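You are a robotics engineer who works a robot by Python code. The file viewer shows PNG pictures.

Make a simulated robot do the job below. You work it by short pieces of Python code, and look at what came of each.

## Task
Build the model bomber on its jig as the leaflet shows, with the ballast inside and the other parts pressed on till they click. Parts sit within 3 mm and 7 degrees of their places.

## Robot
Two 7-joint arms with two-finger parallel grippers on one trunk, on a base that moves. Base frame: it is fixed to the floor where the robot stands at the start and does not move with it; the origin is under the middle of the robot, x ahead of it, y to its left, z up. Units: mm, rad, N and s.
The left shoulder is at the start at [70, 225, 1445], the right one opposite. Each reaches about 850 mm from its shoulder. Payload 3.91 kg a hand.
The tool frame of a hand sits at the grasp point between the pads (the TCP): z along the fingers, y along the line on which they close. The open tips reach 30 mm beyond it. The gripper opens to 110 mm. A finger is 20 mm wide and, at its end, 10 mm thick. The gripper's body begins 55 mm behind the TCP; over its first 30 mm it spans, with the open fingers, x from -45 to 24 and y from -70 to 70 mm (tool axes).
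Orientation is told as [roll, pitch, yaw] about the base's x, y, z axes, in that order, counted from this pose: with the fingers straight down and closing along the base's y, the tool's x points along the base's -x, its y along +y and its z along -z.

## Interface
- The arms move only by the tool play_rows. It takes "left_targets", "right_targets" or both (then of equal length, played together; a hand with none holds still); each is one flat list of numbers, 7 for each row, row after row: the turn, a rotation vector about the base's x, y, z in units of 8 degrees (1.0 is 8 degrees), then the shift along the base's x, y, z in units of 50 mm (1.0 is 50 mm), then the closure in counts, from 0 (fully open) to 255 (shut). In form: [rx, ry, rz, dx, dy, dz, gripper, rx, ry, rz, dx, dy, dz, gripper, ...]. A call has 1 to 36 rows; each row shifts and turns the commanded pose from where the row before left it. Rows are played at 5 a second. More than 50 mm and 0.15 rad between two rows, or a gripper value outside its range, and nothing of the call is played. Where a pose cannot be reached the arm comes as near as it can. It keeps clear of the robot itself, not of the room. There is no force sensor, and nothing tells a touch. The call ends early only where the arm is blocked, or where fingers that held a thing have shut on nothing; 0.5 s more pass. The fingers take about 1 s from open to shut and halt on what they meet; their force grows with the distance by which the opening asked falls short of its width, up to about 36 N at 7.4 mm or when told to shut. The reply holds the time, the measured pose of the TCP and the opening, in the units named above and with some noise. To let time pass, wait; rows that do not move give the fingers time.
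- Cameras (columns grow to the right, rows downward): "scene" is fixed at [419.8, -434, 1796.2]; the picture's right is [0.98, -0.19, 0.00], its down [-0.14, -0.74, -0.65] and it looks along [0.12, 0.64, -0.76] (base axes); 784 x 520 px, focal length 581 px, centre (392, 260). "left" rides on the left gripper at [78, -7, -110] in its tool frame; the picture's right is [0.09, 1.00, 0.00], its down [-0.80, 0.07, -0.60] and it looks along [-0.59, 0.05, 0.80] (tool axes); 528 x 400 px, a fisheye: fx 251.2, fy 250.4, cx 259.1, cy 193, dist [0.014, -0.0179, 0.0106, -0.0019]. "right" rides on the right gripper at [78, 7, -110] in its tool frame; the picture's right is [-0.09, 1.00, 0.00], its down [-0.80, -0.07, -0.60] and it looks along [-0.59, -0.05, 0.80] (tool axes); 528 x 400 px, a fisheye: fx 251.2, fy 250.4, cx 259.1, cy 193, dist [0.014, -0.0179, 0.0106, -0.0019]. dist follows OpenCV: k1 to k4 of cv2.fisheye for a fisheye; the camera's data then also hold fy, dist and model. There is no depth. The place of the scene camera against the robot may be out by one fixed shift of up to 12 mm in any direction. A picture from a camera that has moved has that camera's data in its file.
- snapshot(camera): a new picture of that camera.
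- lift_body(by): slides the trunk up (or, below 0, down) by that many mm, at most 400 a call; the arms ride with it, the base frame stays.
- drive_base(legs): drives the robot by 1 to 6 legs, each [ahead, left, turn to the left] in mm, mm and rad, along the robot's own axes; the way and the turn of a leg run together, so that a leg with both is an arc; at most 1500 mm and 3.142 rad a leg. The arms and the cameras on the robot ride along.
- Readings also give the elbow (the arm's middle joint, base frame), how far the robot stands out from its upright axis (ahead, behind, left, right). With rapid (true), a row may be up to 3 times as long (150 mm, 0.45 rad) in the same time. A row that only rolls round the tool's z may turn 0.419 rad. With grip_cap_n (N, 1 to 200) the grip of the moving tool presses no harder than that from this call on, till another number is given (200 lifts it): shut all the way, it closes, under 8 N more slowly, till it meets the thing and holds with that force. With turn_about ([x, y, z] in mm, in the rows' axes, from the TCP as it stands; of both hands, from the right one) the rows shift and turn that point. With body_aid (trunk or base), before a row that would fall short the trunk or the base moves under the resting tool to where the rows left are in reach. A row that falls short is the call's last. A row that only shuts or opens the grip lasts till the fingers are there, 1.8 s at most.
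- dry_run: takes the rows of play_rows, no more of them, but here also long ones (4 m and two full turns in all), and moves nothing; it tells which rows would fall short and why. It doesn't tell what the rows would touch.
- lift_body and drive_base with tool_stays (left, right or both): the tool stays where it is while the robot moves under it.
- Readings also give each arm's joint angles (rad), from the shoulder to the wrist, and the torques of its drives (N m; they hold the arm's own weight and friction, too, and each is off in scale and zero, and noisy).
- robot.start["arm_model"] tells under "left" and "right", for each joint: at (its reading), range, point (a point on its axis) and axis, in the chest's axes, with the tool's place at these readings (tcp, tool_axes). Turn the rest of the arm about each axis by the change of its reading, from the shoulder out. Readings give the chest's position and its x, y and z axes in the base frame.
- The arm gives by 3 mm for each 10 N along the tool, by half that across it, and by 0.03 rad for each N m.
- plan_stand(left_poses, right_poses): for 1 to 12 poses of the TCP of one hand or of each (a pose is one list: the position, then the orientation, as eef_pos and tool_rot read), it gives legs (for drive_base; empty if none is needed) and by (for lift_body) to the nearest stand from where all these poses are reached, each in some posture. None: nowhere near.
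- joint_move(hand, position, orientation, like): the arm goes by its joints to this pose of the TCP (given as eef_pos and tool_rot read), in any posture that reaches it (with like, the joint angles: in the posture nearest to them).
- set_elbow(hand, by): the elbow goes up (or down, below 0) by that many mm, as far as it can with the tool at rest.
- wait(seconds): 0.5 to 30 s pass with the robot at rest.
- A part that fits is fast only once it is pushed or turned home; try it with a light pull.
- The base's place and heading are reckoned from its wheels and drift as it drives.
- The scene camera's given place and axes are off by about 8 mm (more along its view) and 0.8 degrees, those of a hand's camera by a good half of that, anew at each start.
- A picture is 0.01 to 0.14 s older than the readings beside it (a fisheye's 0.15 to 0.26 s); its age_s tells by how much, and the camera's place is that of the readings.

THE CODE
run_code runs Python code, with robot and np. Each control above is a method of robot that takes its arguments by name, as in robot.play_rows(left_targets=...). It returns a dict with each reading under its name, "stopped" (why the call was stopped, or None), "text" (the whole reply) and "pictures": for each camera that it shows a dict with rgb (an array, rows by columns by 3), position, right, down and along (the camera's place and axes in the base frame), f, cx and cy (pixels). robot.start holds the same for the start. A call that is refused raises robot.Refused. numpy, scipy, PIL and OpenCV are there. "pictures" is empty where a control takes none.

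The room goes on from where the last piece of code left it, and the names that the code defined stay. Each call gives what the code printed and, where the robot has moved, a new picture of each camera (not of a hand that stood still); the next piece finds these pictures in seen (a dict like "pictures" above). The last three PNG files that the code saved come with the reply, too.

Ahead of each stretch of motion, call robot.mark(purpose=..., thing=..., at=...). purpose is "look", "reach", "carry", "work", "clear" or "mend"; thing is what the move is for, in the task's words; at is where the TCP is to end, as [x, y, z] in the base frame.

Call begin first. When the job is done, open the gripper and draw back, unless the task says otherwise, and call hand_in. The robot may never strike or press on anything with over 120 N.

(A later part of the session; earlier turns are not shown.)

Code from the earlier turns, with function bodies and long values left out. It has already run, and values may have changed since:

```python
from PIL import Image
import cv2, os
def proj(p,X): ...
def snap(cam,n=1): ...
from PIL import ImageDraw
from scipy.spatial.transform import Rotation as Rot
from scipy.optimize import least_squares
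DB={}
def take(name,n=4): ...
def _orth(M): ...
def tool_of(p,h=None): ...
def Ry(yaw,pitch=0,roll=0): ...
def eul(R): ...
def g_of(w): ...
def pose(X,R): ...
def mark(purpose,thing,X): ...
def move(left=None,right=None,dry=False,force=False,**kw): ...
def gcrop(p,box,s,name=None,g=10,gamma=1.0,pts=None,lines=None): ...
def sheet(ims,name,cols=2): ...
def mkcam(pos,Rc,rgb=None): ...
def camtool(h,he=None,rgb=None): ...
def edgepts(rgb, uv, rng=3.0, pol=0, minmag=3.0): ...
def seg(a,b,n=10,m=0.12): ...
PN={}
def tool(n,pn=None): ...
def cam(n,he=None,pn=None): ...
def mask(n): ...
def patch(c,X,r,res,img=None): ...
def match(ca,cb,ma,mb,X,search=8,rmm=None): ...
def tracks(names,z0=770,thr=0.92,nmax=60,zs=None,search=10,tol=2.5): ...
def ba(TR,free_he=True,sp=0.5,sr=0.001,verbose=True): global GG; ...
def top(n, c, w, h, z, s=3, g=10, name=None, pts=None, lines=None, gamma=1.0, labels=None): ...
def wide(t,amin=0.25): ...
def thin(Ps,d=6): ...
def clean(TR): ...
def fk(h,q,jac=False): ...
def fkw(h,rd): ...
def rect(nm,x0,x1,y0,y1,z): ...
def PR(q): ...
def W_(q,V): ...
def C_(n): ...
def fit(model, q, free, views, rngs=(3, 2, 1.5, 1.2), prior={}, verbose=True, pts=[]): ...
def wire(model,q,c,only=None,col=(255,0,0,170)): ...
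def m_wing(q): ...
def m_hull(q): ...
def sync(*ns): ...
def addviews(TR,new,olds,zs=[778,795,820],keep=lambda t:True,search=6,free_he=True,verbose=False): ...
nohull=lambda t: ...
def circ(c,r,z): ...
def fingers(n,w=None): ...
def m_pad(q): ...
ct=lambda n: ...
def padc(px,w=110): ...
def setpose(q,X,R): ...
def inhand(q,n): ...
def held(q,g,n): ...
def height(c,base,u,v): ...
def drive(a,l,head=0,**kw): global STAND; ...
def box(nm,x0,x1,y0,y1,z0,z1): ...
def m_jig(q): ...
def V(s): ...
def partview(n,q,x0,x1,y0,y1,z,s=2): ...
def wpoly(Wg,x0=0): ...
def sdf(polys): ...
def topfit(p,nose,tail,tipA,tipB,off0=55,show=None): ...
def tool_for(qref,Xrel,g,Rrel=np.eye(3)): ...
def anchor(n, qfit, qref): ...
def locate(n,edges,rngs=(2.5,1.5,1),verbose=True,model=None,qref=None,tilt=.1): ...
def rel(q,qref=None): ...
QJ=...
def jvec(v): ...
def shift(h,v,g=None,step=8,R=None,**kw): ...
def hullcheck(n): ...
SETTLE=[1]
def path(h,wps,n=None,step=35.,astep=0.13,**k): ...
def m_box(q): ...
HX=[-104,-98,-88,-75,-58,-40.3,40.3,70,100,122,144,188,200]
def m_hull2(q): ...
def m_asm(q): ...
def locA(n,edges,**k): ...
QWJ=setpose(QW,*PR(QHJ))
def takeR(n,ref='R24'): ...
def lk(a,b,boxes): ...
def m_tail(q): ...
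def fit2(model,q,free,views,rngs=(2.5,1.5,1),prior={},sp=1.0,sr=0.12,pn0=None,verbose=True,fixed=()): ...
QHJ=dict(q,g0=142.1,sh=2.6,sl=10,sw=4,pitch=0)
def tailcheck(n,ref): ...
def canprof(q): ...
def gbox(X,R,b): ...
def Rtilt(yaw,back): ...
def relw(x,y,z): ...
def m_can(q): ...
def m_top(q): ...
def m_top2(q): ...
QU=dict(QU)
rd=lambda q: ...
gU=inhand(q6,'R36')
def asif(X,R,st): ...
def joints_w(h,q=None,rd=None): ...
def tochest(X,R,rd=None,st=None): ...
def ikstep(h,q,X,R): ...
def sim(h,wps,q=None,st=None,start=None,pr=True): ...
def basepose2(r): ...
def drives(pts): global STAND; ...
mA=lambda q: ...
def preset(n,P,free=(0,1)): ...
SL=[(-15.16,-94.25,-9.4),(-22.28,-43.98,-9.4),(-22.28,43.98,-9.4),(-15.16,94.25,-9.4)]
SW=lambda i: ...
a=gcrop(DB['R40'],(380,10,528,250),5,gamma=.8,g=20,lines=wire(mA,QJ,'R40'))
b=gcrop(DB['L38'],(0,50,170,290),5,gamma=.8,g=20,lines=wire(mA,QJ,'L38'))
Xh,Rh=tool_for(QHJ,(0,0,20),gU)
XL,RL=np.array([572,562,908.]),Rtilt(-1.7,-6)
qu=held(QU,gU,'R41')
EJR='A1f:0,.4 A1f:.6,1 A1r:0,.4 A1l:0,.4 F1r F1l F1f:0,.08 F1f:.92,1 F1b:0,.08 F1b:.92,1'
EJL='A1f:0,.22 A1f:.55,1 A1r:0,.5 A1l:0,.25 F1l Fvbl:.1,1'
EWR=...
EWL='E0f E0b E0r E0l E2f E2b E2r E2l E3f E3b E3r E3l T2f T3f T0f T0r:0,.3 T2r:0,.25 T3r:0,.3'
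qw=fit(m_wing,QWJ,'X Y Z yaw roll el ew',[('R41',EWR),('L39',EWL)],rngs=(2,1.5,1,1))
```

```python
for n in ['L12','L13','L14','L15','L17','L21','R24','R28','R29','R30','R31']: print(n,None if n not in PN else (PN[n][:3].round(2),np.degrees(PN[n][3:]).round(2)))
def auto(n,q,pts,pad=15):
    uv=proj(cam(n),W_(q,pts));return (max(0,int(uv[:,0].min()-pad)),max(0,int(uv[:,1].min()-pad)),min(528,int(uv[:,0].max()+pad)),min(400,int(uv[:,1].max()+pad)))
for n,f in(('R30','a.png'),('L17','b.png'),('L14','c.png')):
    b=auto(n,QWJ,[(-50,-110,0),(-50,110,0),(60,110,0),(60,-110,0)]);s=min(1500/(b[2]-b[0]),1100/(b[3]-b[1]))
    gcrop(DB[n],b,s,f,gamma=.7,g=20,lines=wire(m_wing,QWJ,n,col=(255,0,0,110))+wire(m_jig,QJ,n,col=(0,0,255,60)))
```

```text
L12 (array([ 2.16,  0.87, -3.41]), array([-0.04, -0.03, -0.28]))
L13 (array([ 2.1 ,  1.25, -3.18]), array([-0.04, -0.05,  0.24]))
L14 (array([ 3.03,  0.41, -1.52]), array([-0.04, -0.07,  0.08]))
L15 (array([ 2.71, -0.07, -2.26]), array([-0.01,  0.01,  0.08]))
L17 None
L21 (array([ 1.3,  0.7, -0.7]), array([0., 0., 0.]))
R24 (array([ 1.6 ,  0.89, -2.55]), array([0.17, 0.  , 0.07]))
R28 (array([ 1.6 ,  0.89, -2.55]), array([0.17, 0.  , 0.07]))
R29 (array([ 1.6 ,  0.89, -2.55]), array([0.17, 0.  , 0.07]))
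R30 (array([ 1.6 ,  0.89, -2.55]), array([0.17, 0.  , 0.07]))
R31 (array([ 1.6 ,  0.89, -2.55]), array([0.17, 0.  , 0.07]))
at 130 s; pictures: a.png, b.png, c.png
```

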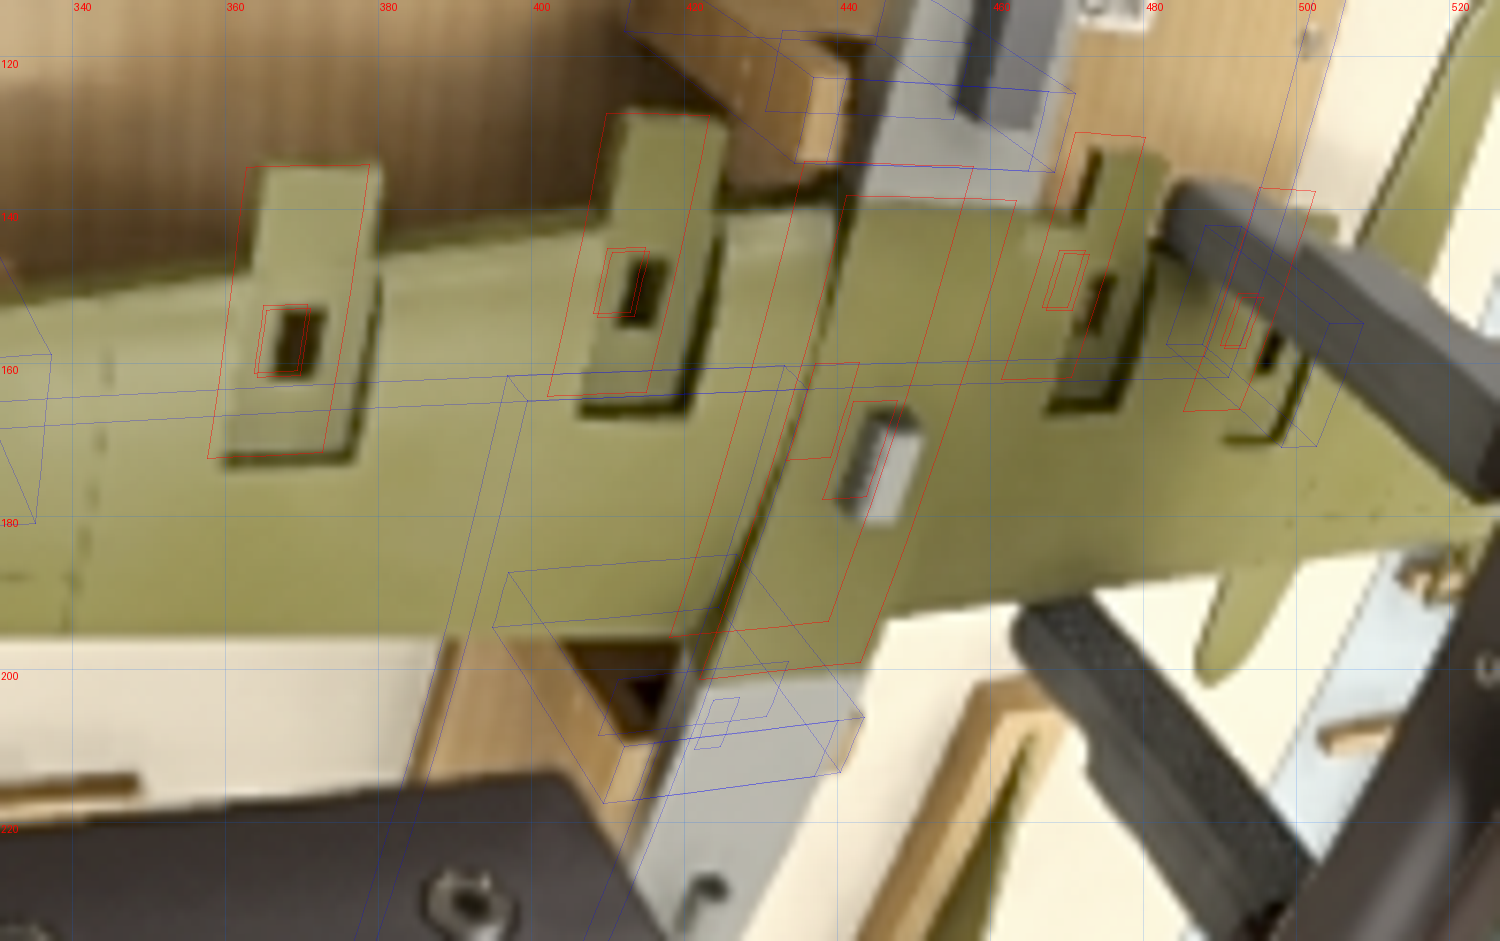

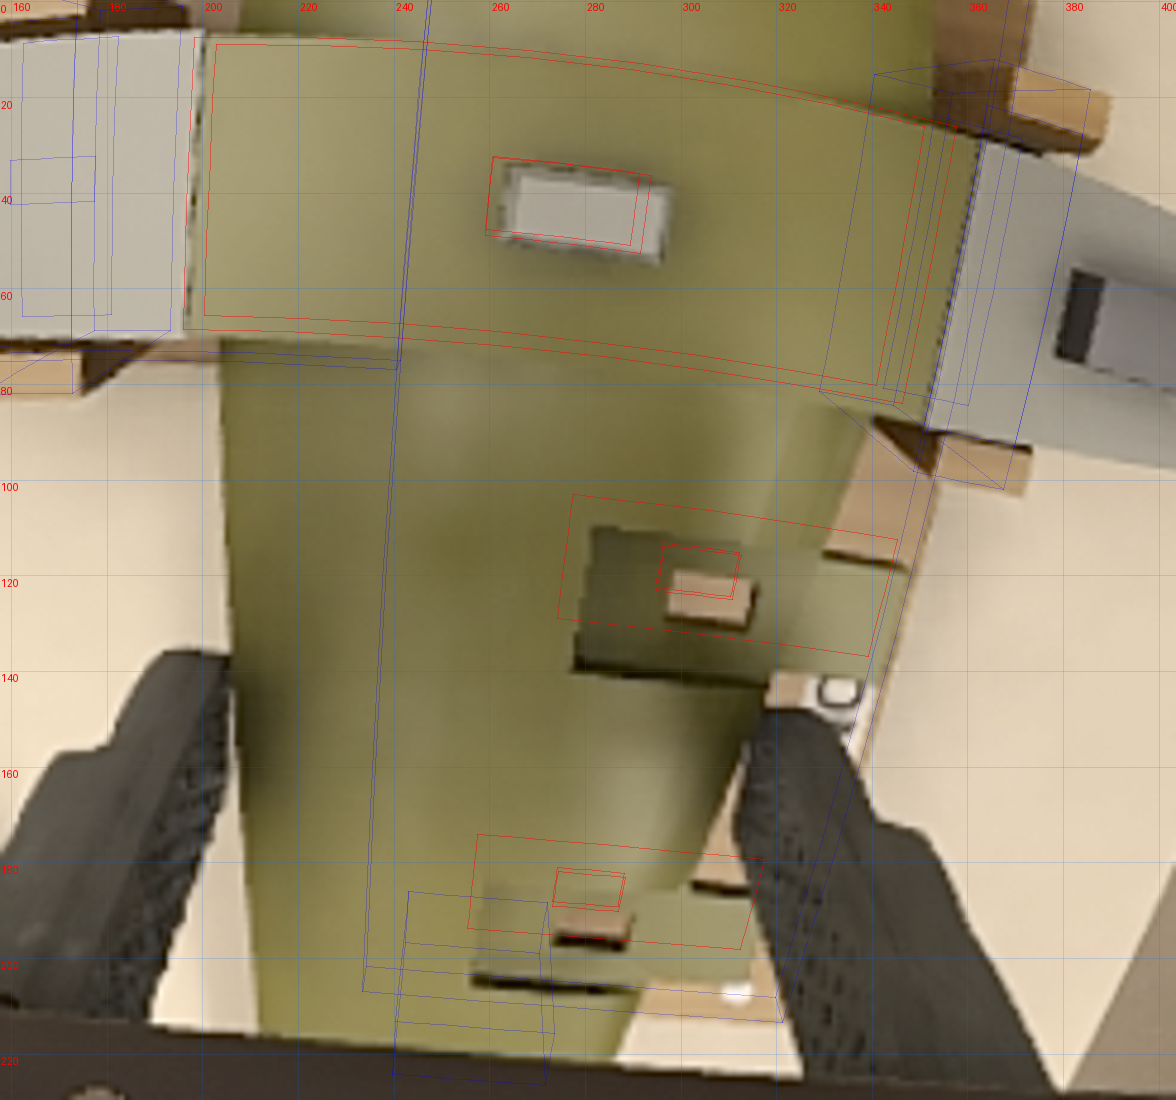

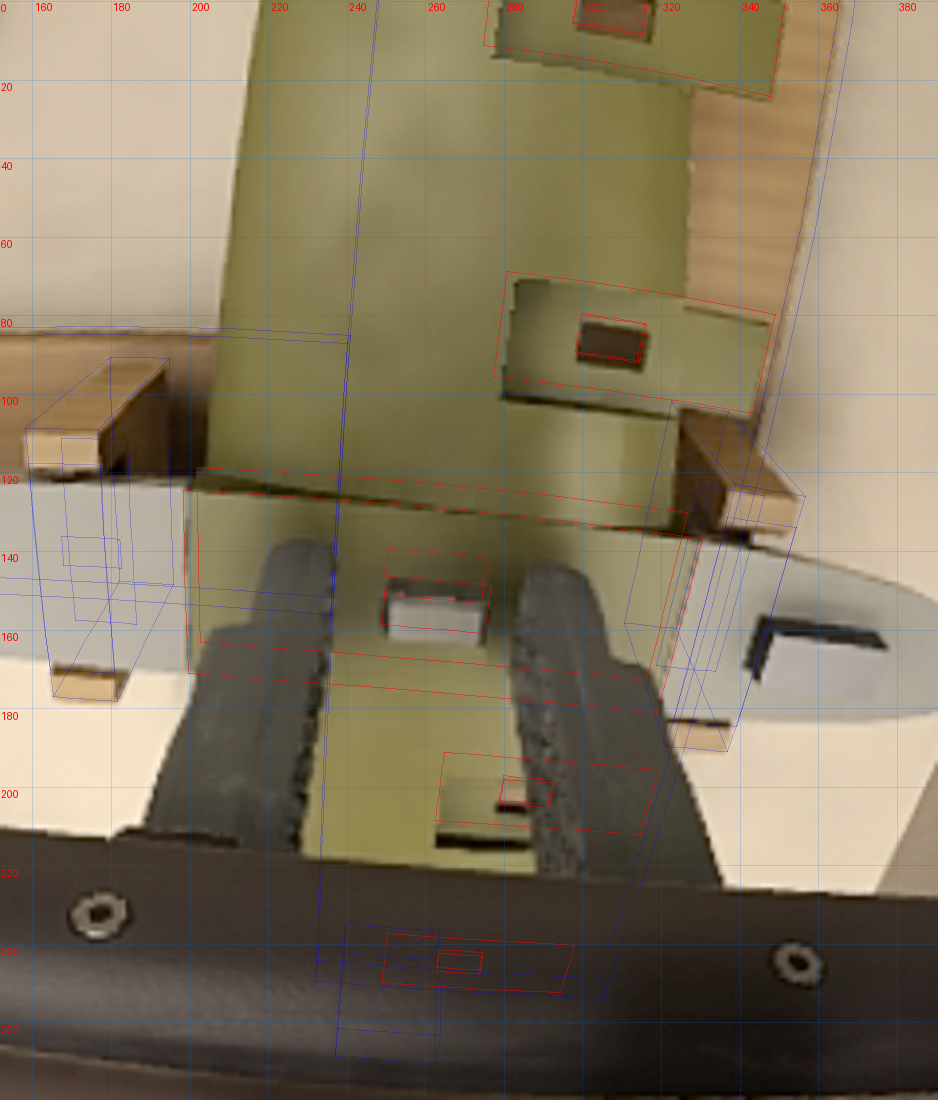

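```python
MJ0={k:np.array(v,float) for k,v in m_jig(QJ).items()};MH0={k:np.array(v,float) for k,v in m_hull2(QHJ).items()}
def m_all(q):
    M=dict(MJ0);Rh=Rot.from_euler('xyz',[q['hroll'],q['hpitch'],q['hyaw']],degrees=True).as_matrix();Xh=np.array([q['hx'],q['hy'],q['hz']])
    for k,e in MH0.items(): M['h'+k]=e@Rh.T+Xh
    qq=dict(QWJ);qq.update({k:q['w_'+k] for k in 'x1 y1 x2 y2 el ew ez tf tb tw'.split()});Rw=Rh@Rot.from_euler('z',q['wyaw'],degrees=True).as_matrix()
    for k,e in m_wing(qq).items():
        e=np.array(e,float)
        if k[0] in 'ET' and k[1] in '03': e[:,2]+=q['w_dz']
        M['w'+k]=e@Rw.T+Xh
    return M
QA=dict(X=QJ['X'],Y=QJ['Y'],Z=QJ['Z'],roll=0,pitch=0,yaw=QJ['yaw'],hx=-59.9,hy=0.3,hz=47.7,hroll=0.6,hpitch=0,hyaw=-.3,wyaw=0,w_dz=0)
QA.update({'w_'+k:QWJ[k] for k in 'x1 y1 x2 y2 el ew ez tf tb tw'.split()});QA.update(w_ez=-6.3,w_el=10.5,w_ew=6.5,w_tw=16)
for n,f in(('R31','a.png'),):
    b=auto(n,QWJ,[(-70,-160,-45),(-70,160,-45),(200,110,0),(200,-110,0),(-105,0,0)]);s=min(1500/(b[2]-b[0]),1300/(b[3]-b[1]))
    gcrop(DB[n],b,s,f,gamma=.7,g=20,lines=wire(m_all,QA,n,col=(255,0,0,110)))
for n in('R40','L38'): PN[n][5]=np.radians(-.5)
preset('L38',[(W_(QJ,[(-125.74,149.7,0)])[0],110,96.5)]+[(W_(QA,m_all(QA)['wE%df'%i]).mean(0)+[5.2,0,0],u,v) for i,u,v in((2,32.7,147),(3,60,152.3))]+[(W_(QHJ,[(164.2,0,2)])[0],55.5,249)],(0,1,2,5))
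preset('R40',[(W_(QJ,[(-125.74,-149.7,0)])[0],442.3,29.5)]+[(W_(QA,m_all(QA)['wE%df'%i]).mean(0)+[5.2,0,0],u,v) for i,u,v in((0,483.2,91),(1,505.5,98.7))]+[(W_(QHJ,[(164.2,0,2)])[0],467.3,217)],(0,1,2,5))
a=gcrop(DB['R40'],(380,10,528,250),5,gamma=.8,g=20,lines=wire(m_all,QA,'R40'));b=gcrop(DB['L38'],(0,50,170,290),5,gamma=.8,g=20,lines=wire(m_all,QA,'L38'));sheet([a,b],'b.png')
```

```text
L38 [ 6.5   1.35 -1.59 -0.  ] [-0.6 -0.4  0.1 -0.3  0.9  0.6 -0.5  0.1]
R40 [-0.75  6.3  -1.95 -0.02] [ 0.3 -0.1 -0.4 -0.2 -0.2  0.3  0.4  0.2]
at 130 s; pictures: a.png, b.png
```

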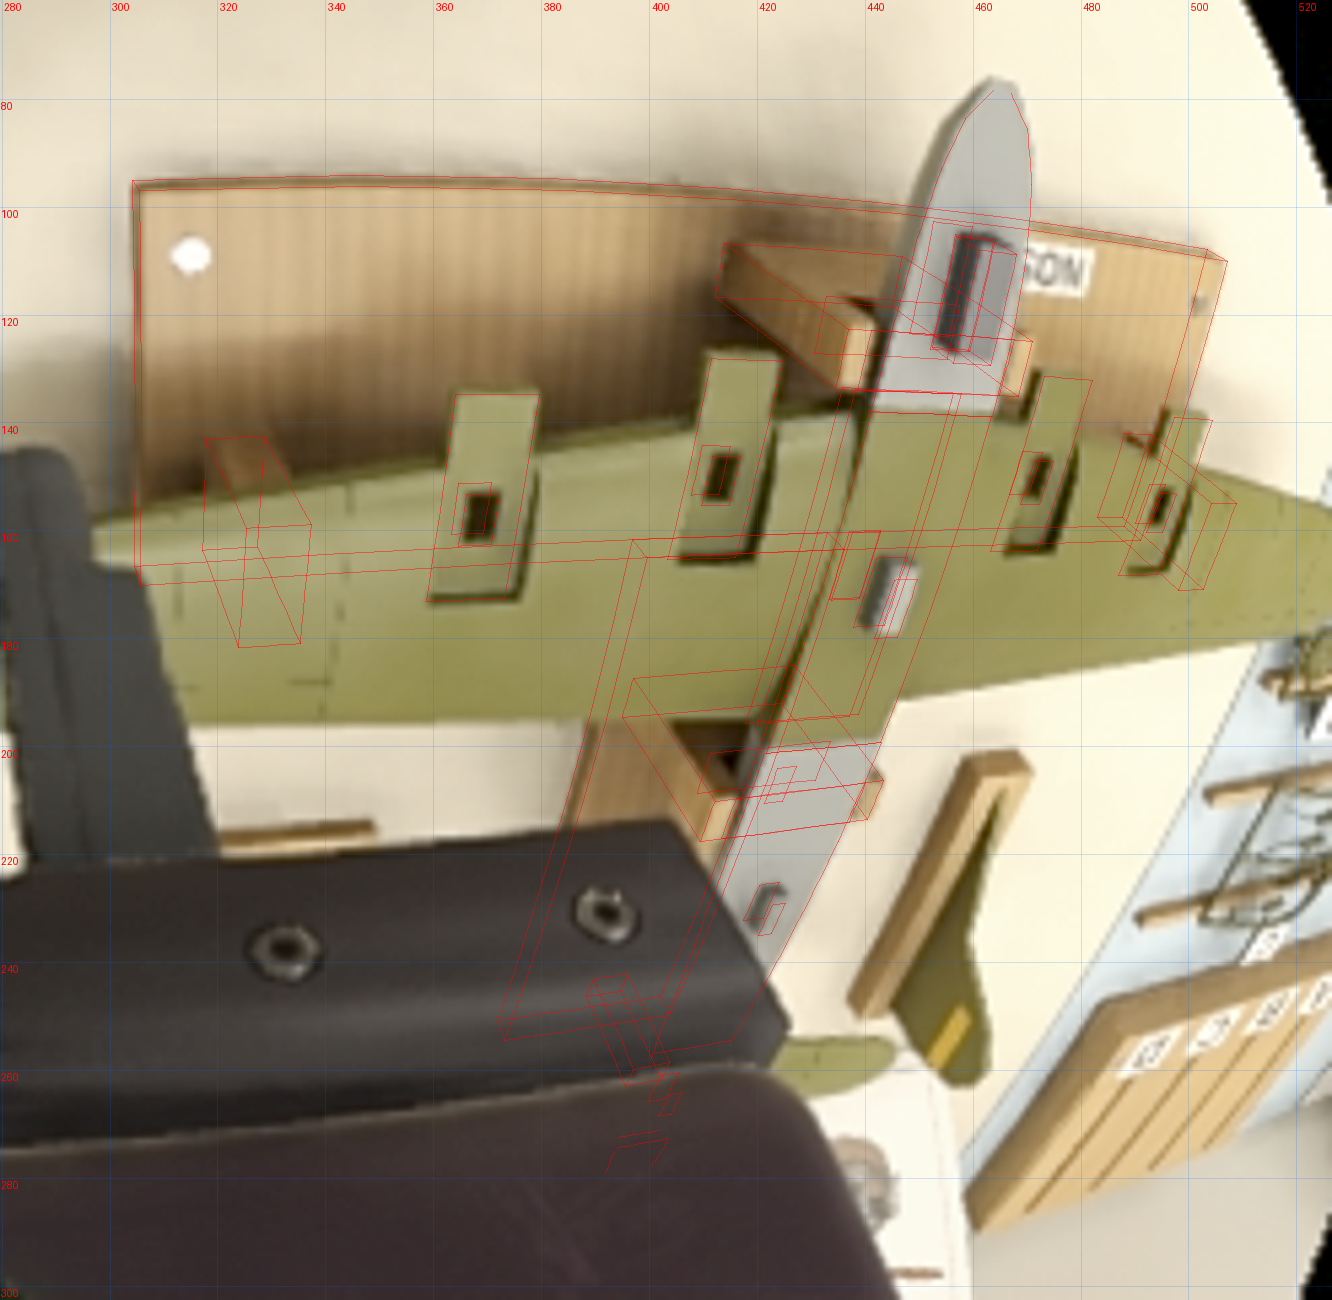

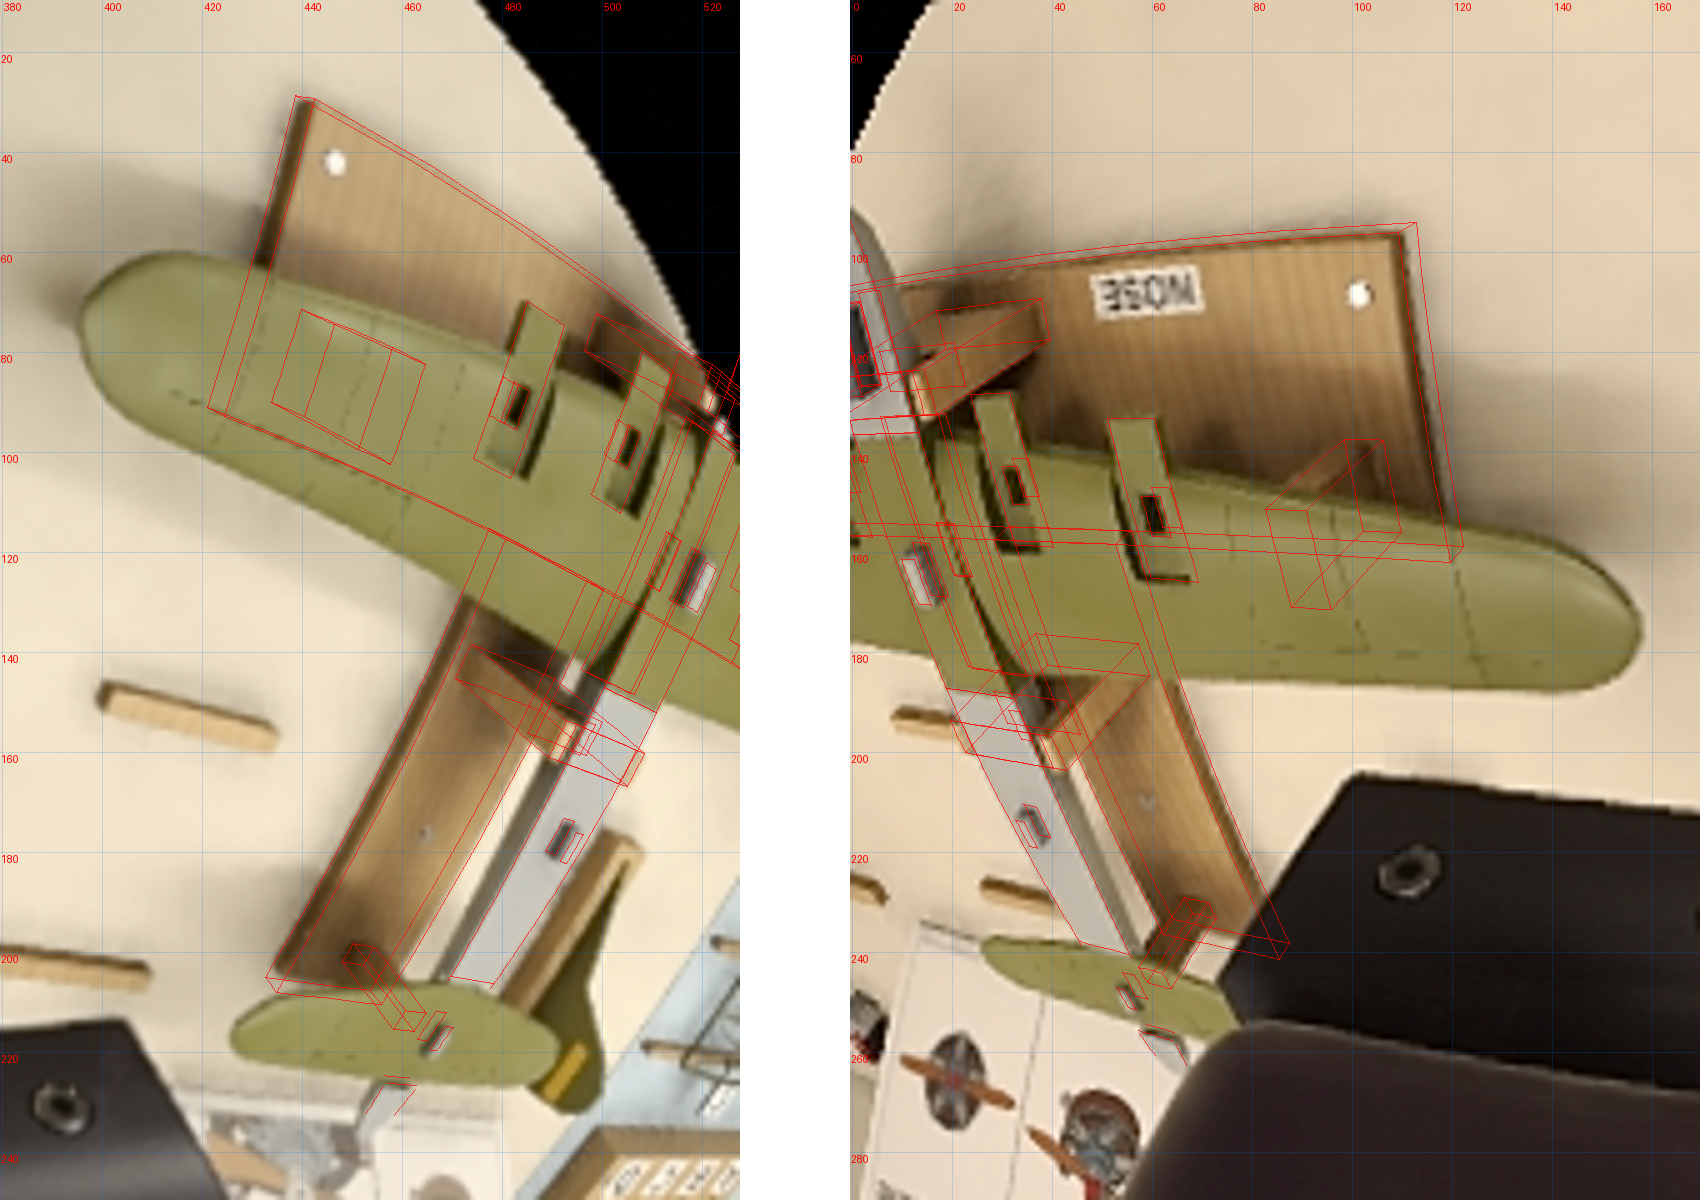

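```python
FCR=Rot.from_euler('z',-0.55,degrees=True).as_matrix();FCo=np.array([620,405,0.]);FCt=np.array([4.5,4.8,0])
def bake(n):
    X,R=tool_of(DB[n]);DB[n]['tool']=(FCo+FCR@(X-FCo)+FCt,FCR@R);PN[n]=np.zeros(6)
for n in('R40','L38','R41','L39'):
    X,R=tool(n);bake(n);X0,R0_=DB[n]['tool'];PN[n]=np.r_[X-X0,Rot.from_matrix(R@R0_.T).as_rotvec()]
def tk(*ns):
    for n in ns: take(n,6);bake(n)
w_=lambda s:' '.join('w'+e for e in s.split())
sl=lambda *I:' '.join('wE%d%s'%(i,s) for i in I for s in 'fbrl')
V31='A1f:0,.38 A1f:.65,1 A1r:0,.45 A1l:0,.4 F1r F1b:0,.1 Fvbr:.5,1 M1r Mvbr:.6,1 B0r:.3,.45 '+sl(0,1,2,3)+' wT0f wT1f wT2f wT0l:0,.25 wT1l:0,.25 hO1l hO2l hO3l hO4l:0,.3 hO2r hO3r hO4r hO6r hO7r:0,.5 hO6l:0,.4 hO7l:.2,1 wBf wBb'
V40='A1f:0,.3 A0r:0,.5 B0r:.15,.9 '+sl(0,1)+' wT0f wT1f hO6l hO7l:0,.6 hO9l hO6r hO7r hO8r hO9r wBb'
V38='A1f:.65,1 A1l:0,.7 B1l:.3,.85 '+sl(2,3)+' wT2f wT3f hO7l hO8l hO9l hO7r hO8r hO9r wBb wBf:.5,1'
V41=EJR+' '+sl(0,1,2,3)+' wT0f wT1f wT2f wT3f wT0r:0,.3 wT1r:0,.25 wT2l:0,.25 wT3l:0,.3'
V39=EJL+' '+sl(0,2,3)+' wT2f wT3f wT0f wT0r:0,.3 wT2r:0,.25 wT3r:0,.3 hO1l hO2l wBf:.65,1'
VV=[('R31',V31),('R40',V40),('L38',V38),('R41',V41),('L39',V39)]
QA=fit2(m_all,QA,'hx hy hz hroll hpitch hyaw wyaw w_x1 w_y1 w_x2 w_y2 w_el w_ew w_ez w_tf w_tw w_dz',VV,rngs=(1.5,1.2,1),sp=2,sr=.15,prior=dict(hpitch=.3,wyaw=.3,w_dz=1))
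gcrop(DB['R41'],(80,10,430,150),4.6,'a.png',gamma=.8,g=20,lines=wire(m_all,QA,'R41',col=(255,0,0,110)))
gcrop(DB['L39'],(10,60,260,200),6.4,'b.png',gamma=.8,g=20,lines=wire(m_all,QA,'L39',col=(255,0,0,110)))
```

```text
hx=-60.16(0.13) hy=0.19(0.08) hz=48.22(0.16) hroll=0.35(0.06) hpitch=0.14(0.08) hyaw=-0.42(0.08) wyaw=0.10(0.09) w_x1=-22.08(0.13) w_y1=43.99(0.06) w_x2=-15.13(0.13) w_y2=93.91(0.08) w_el=10.47(0.07) w_ew=6.50(0.08) w_ez=-6.80(0.13) w_tf=24.37(0.06) w_tw=15.20(0.14) w_dz=0.21(0.11)
  rms 0.30 off: [('R31', 'A1f', -0.69), ('R31', 'F1r', 0.58), ('R31', 'F1b', -0.58), ('R31', 'wT1f', 0.94), ('R31', 'wT2f', 0.83), ('R40', 'hO7l', 0.53), ('L38', 'A1l', 1.07), ('R41', 'wE2l', 0.5), ('L39', 'F1l', 0.77), ('L39', 'wT3f', -0.66)]
   R31 [ 1.32  0.79 -1.88] [ 0.15 -0.1  -0.23]   R40 [ 0.64  1.96 -0.86] [-0.09  0.07 -0.07]   L38 [ 0.59 -4.53 -2.61] [-0.02 -0.02  0.14]   R41 [ 0.42  0.54 -0.44] [ 0.07  0.24 -0.02]   L39 [-1.25 -0.95  0.01] [-0.07 -0.12 -0.02]
at 130 s; pictures: a.png, b.png
```

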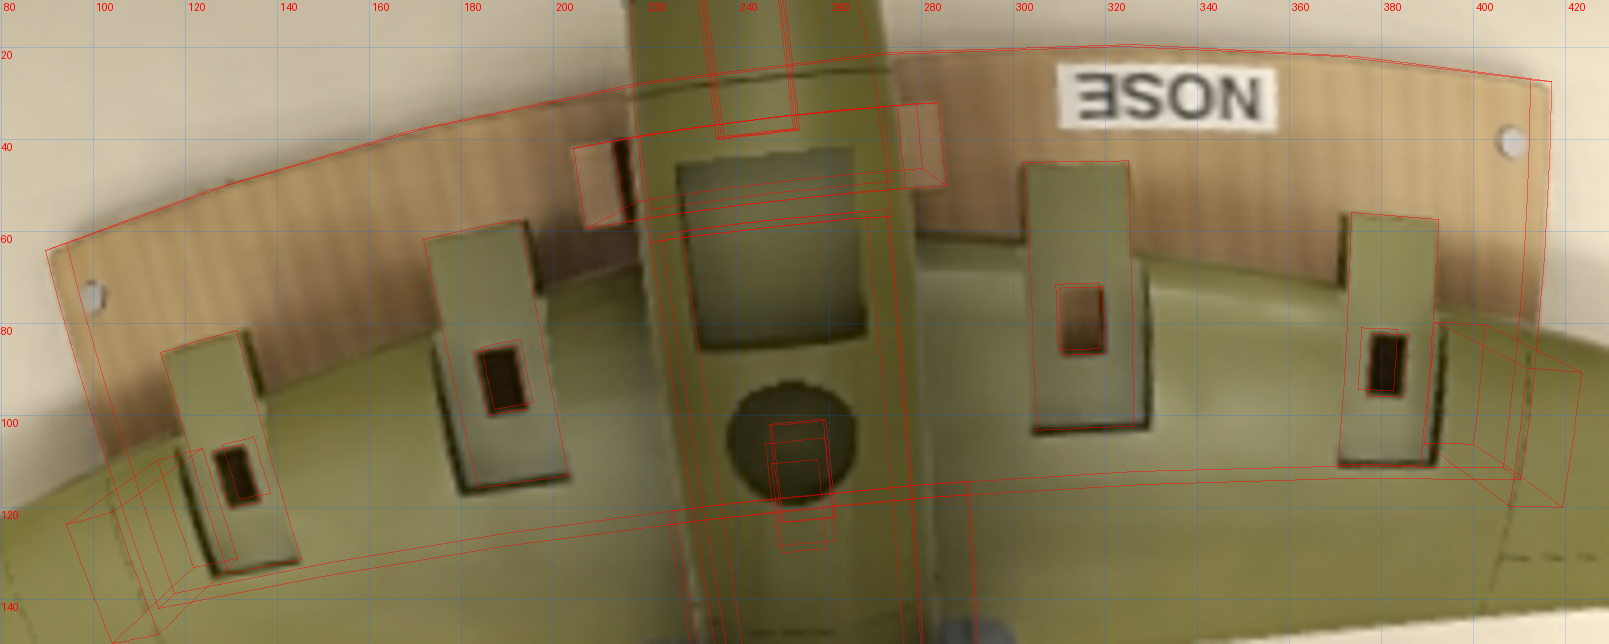

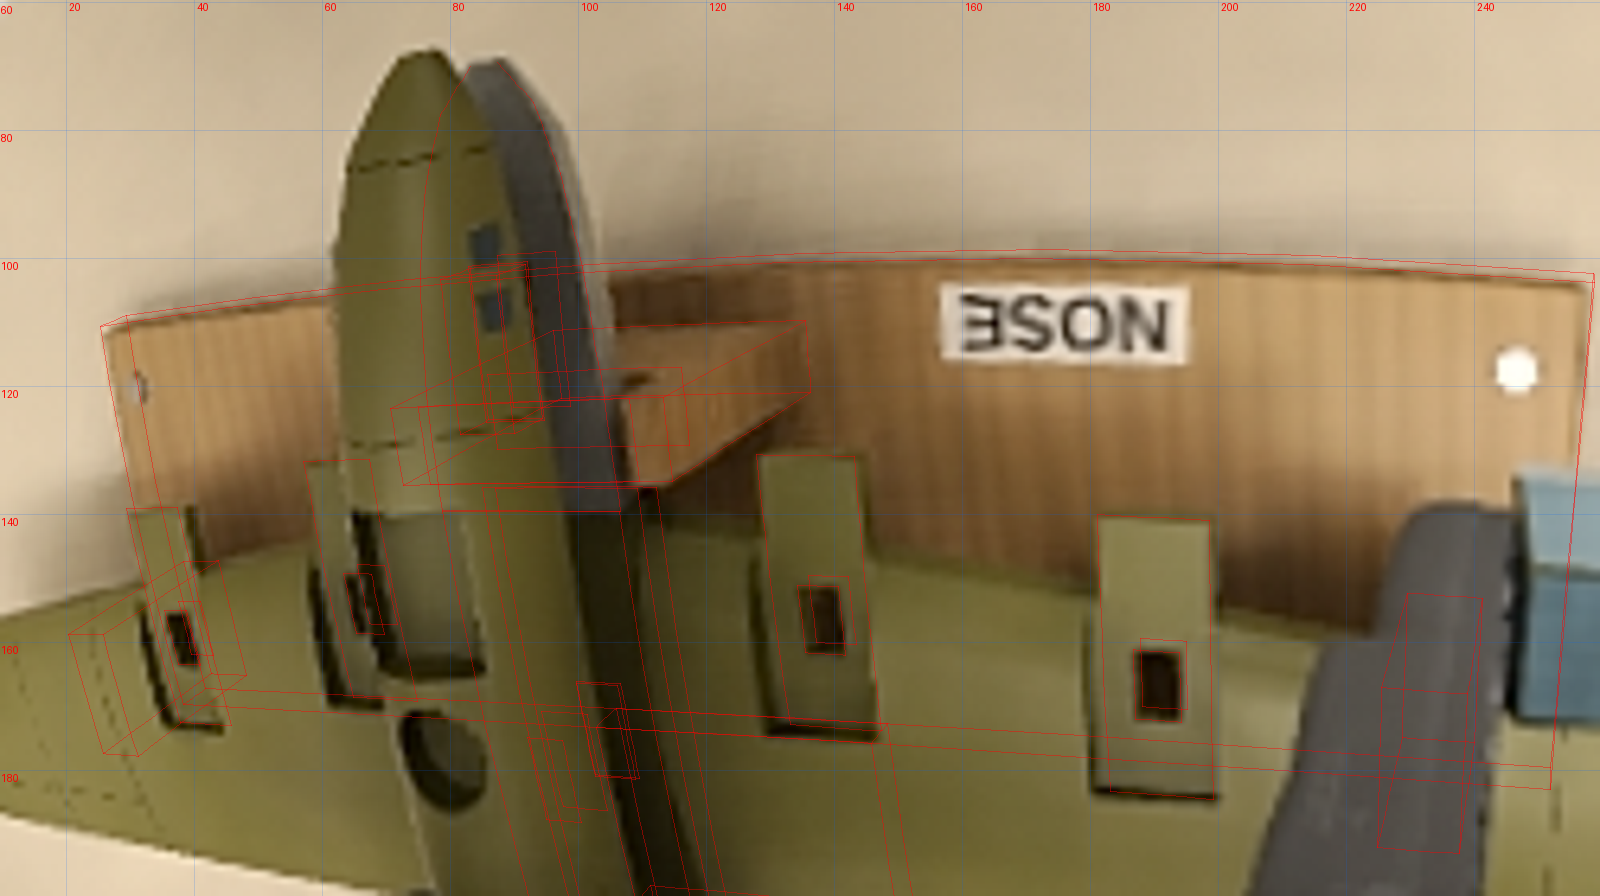

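```python
def hullpose(q):
    Xr,Rr=PR(q);return setpose(QHJ,Xr+Rr@[q['hx'],q['hy'],q['hz']],Rr@Rot.from_euler('xyz',[q['hroll'],q['hpitch'],q['hyaw']],degrees=True).as_matrix())
QH2=hullpose(QA)
qu=held(QU,gU,'R41');print('held',rel(qu,QH2))
EU2='O4r:0,.5 O4l:0,.5 O3r:.4,1 O3l:.4,1 Ef Eb T0 T1 T11 T3 T9 T5 T6 T7 T2 T10'
print(HX)
a=gcrop(DB['R41'],(195,0,310,235),5.5,gamma=.6,g=20,lines=wire(m_top2,qu,'R41',col=(255,0,0,110)))
b=gcrop(DB['L39'],(45,60,125,235),7.4,gamma=.6,g=20,lines=wire(m_top2,qu,'L39',col=(255,0,0,140))+wire(m_hull2,QH2,'L39',col=(0,255,255,90)))
sheet([a,b],'a.png')
q39=held(QU,gU,'R39');q39f=fit(m_top2,q39,'X Y yaw',[('R39','O3r:.4,1 O3l:.4,1 O4r O4l O5r:0,.3 O5l:0,.3 O6r O6l')],rngs=(1.5,1));print(rel(q39f,q39))
q40=held(QU,gU,'R40');q40f=fit(m_top2,q40,'X Y yaw',[('R40','O4r O4l O5r:0,.3 O5l:0,.3 O6r O6l Ef Eb T0 T11 T5 T6')],rngs=(1.5,1));print(rel(q40f,q40))
gcrop(DB['R39'],(195,0,310,235),5.5,'b.png',gamma=.6,g=20,lines=wire(m_top2,q39,'R39',col=(255,0,0,110)))
```

```text
held (array([-1.08,  1.73, 18.23]), array([-0.51,  0.27, -0.55]))
[-104, -98, -88, -75, -58, -40.3, 40.3, 70, 100, 122, 144, 188, 200]
X=767.44(0.62) Y=-639.79(0.05) yaw=-0.10(0.05)
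  rms 0.33 off: [('R39', 'O5r', -0.38), ('R39', 'O6r', -0.38), ('R39', 'O6l', 0.52)]
(array([0.83, 0.05, 0.  ]), array([-0.  ,  0.  ,  0.15]))
X=666.34(0.04) Y=58.16(0.04) yaw=11.71(0.05)
  rms 0.31 off: [('R40', 'O5l', 0.41), ('R40', 'T0', -0.4)]
(array([ 0.14, -0.13, -0.  ]), array([-0.  , -0.  , -0.14]))
at 130 s; pictures: a.png, b.png
```

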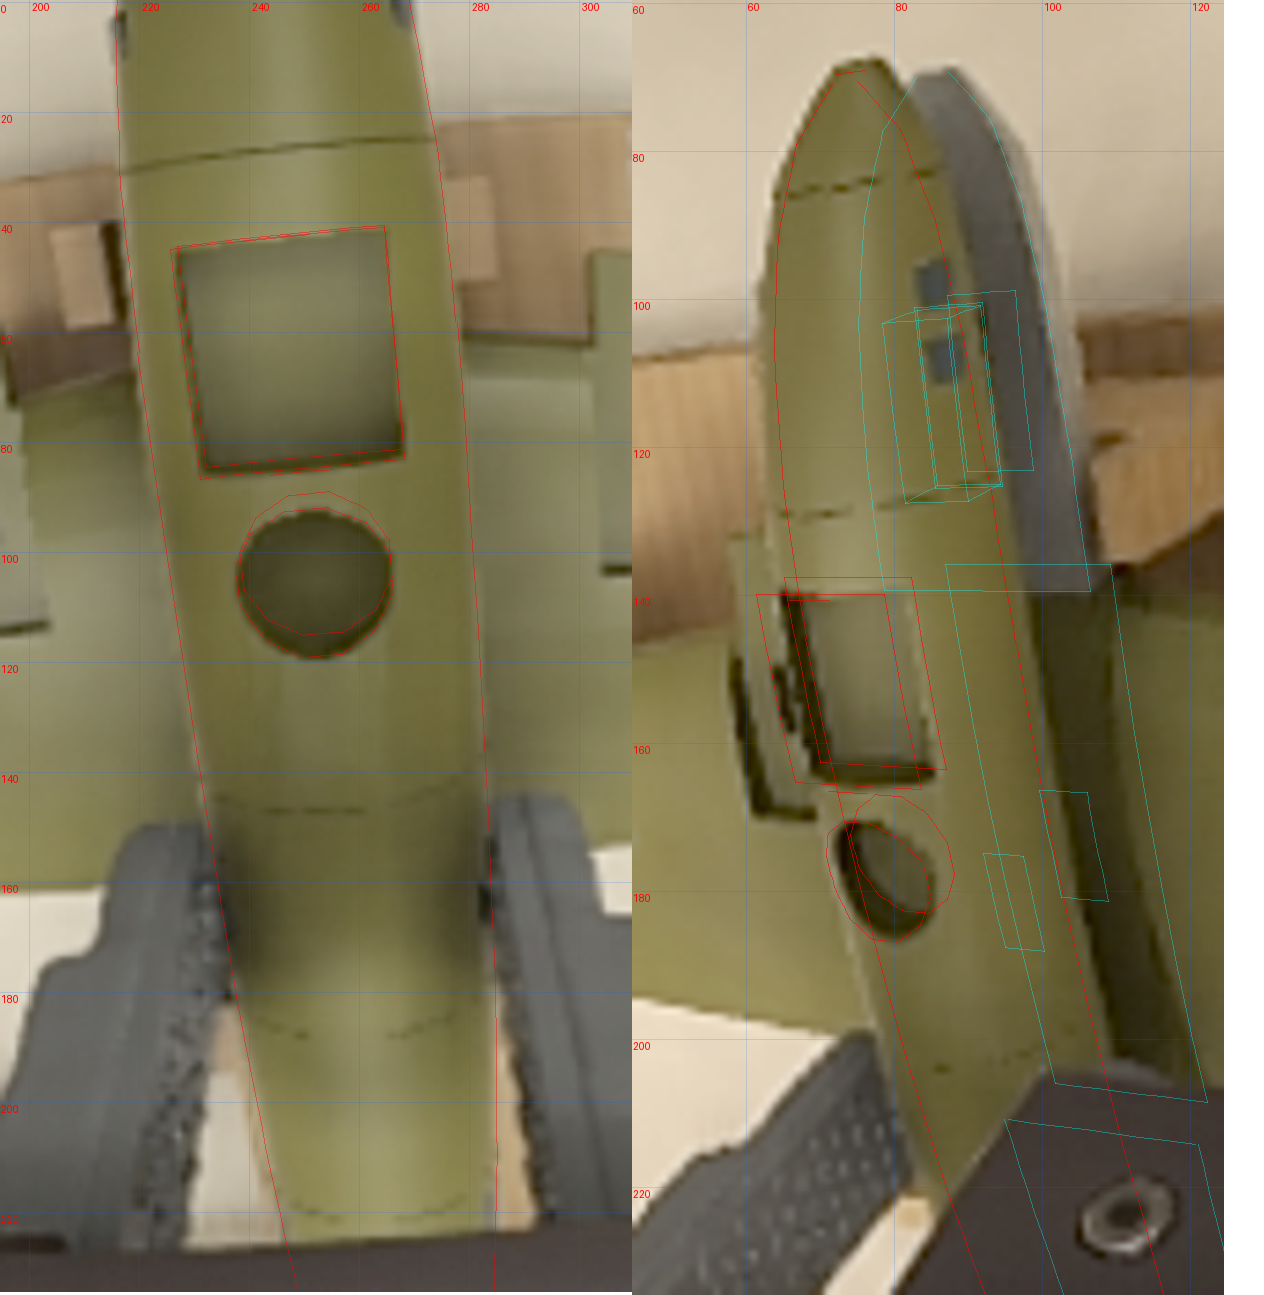

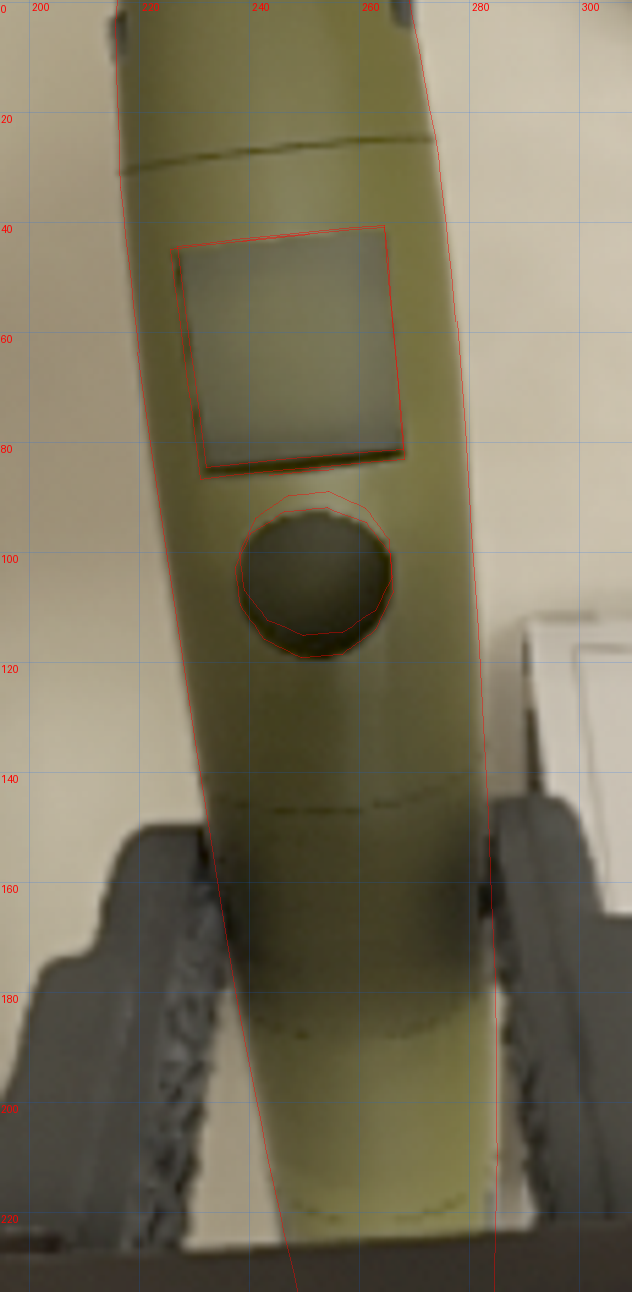

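```python
def pv(n,q,x0,x1,y0,y1,z,s=10,gamma=.7,g=5,lines=None):
    # plan view in part frame: right=+x, up=+y
    xs=np.arange(x0,x1,1/s);ys=np.arange(y1,y0,-1/s);XX,YY=np.meshgrid(xs,ys);X,R=PR(q);c=cam(n)
    uv=proj(c,np.stack([XX,YY,np.full_like(XX,z)],-1)@R.T+X).astype(np.float32)
    im=Image.fromarray(cv2.remap((255*(c['rgb']/255.)**gamma).astype(np.uint8),uv[...,0],uv[...,1],cv2.INTER_CUBIC));d=ImageDraw.Draw(im,'RGBA')
    for x in np.arange(np.ceil(x0/g)*g,x1,g): d.line([((x-x0)*s,0),((x-x0)*s,im.height)],fill=(0,80,255,60));d.text(((x-x0)*s+2,1),'%g'%x,fill=(255,0,0,255))
    for y in np.arange(np.ceil(y0/g)*g,y1,g): d.line([(0,(y1-y)*s),(im.width,(y1-y)*s)],fill=(0,80,255,60));d.text((1,(y1-y)*s+1),'%g'%y,fill=(255,0,0,255))
    for L in lines or []: d.line([((p[0]-x0)*s,(y1-p[1])*s) for p in L],fill=(255,0,0,150))
    return im
OL=[[(HX[i],s*QHJ['o%d'%i]) for i in range(13)] for s in(1,-1)]
sheet([pv('L39',QH2,-115,35,-25,25,0,lines=OL),pv('L39',QH2,-115,35,-25,25,18.6,lines=OL)],'a.png',1)
```

```text
at 130 s; pictures: a.png
```

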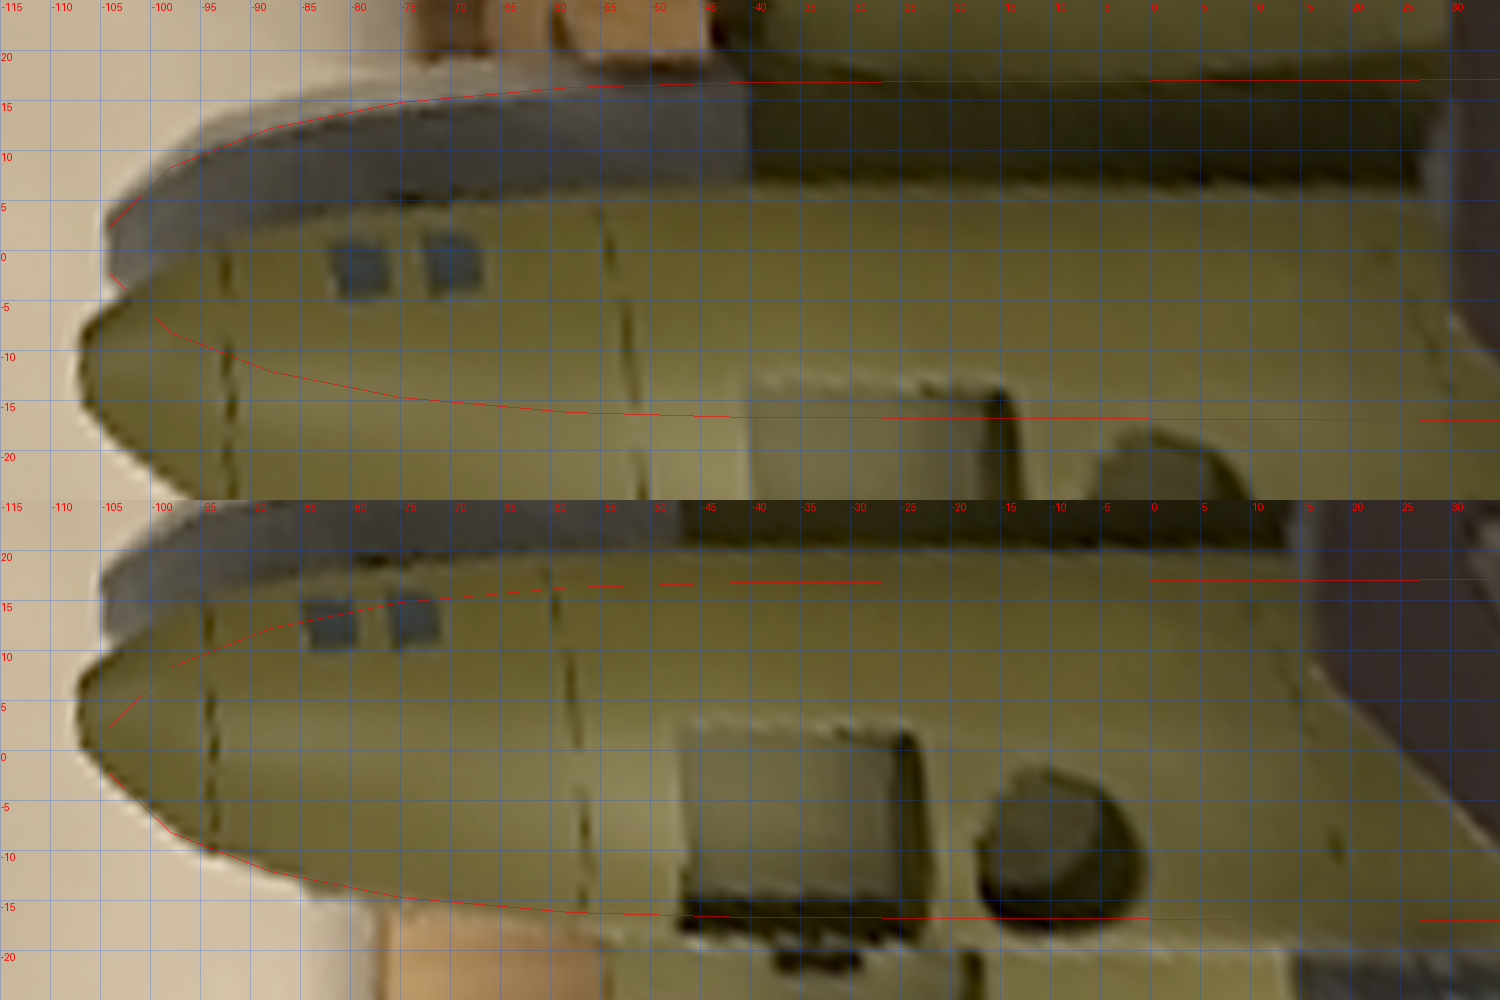

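```python
for n in('R32','R33','R34'): print(n,tool(n)[0],PN.get(n))
sheet([pv('R33',QU,-115,35,-25,25,0,lines=OL),pv('R33',QU,-115,35,-25,25,16,lines=OL),pv('L39',QH2,-115,35,-25,25,17.5+16,lines=OL)],'a.png',1)
OT=[[(HX[i],s*QHJ['o%d'%i]) for i in range(13)] for s in(1,-1)]
sheet([pv('R32',QU,-115,225,-30,30,0,s=4.6,g=10,lines=OT),pv('R33',QU,-115,225,-30,30,0,s=4.6,g=10,lines=OT),pv('R34',QU,-115,225,-30,30,0,s=4.6,g=10,lines=OT)],'b.png',1)
SC6=snap('scene',8);gcrop(SC6,(200,120,290,190),14,'c.png',gamma=.7)
```

```text
R32 [646.218  88.735 921.687] None
R33 [ 757.765 -569.975  916.441] [ 1.917  3.609 -4.172  0.    -0.    -0.   ]
R34 [ 791.863 -668.335  857.216] [0. 0. 0. 0. 0. 0.]
at 130 s; pictures: a.png, b.png, c.png
```

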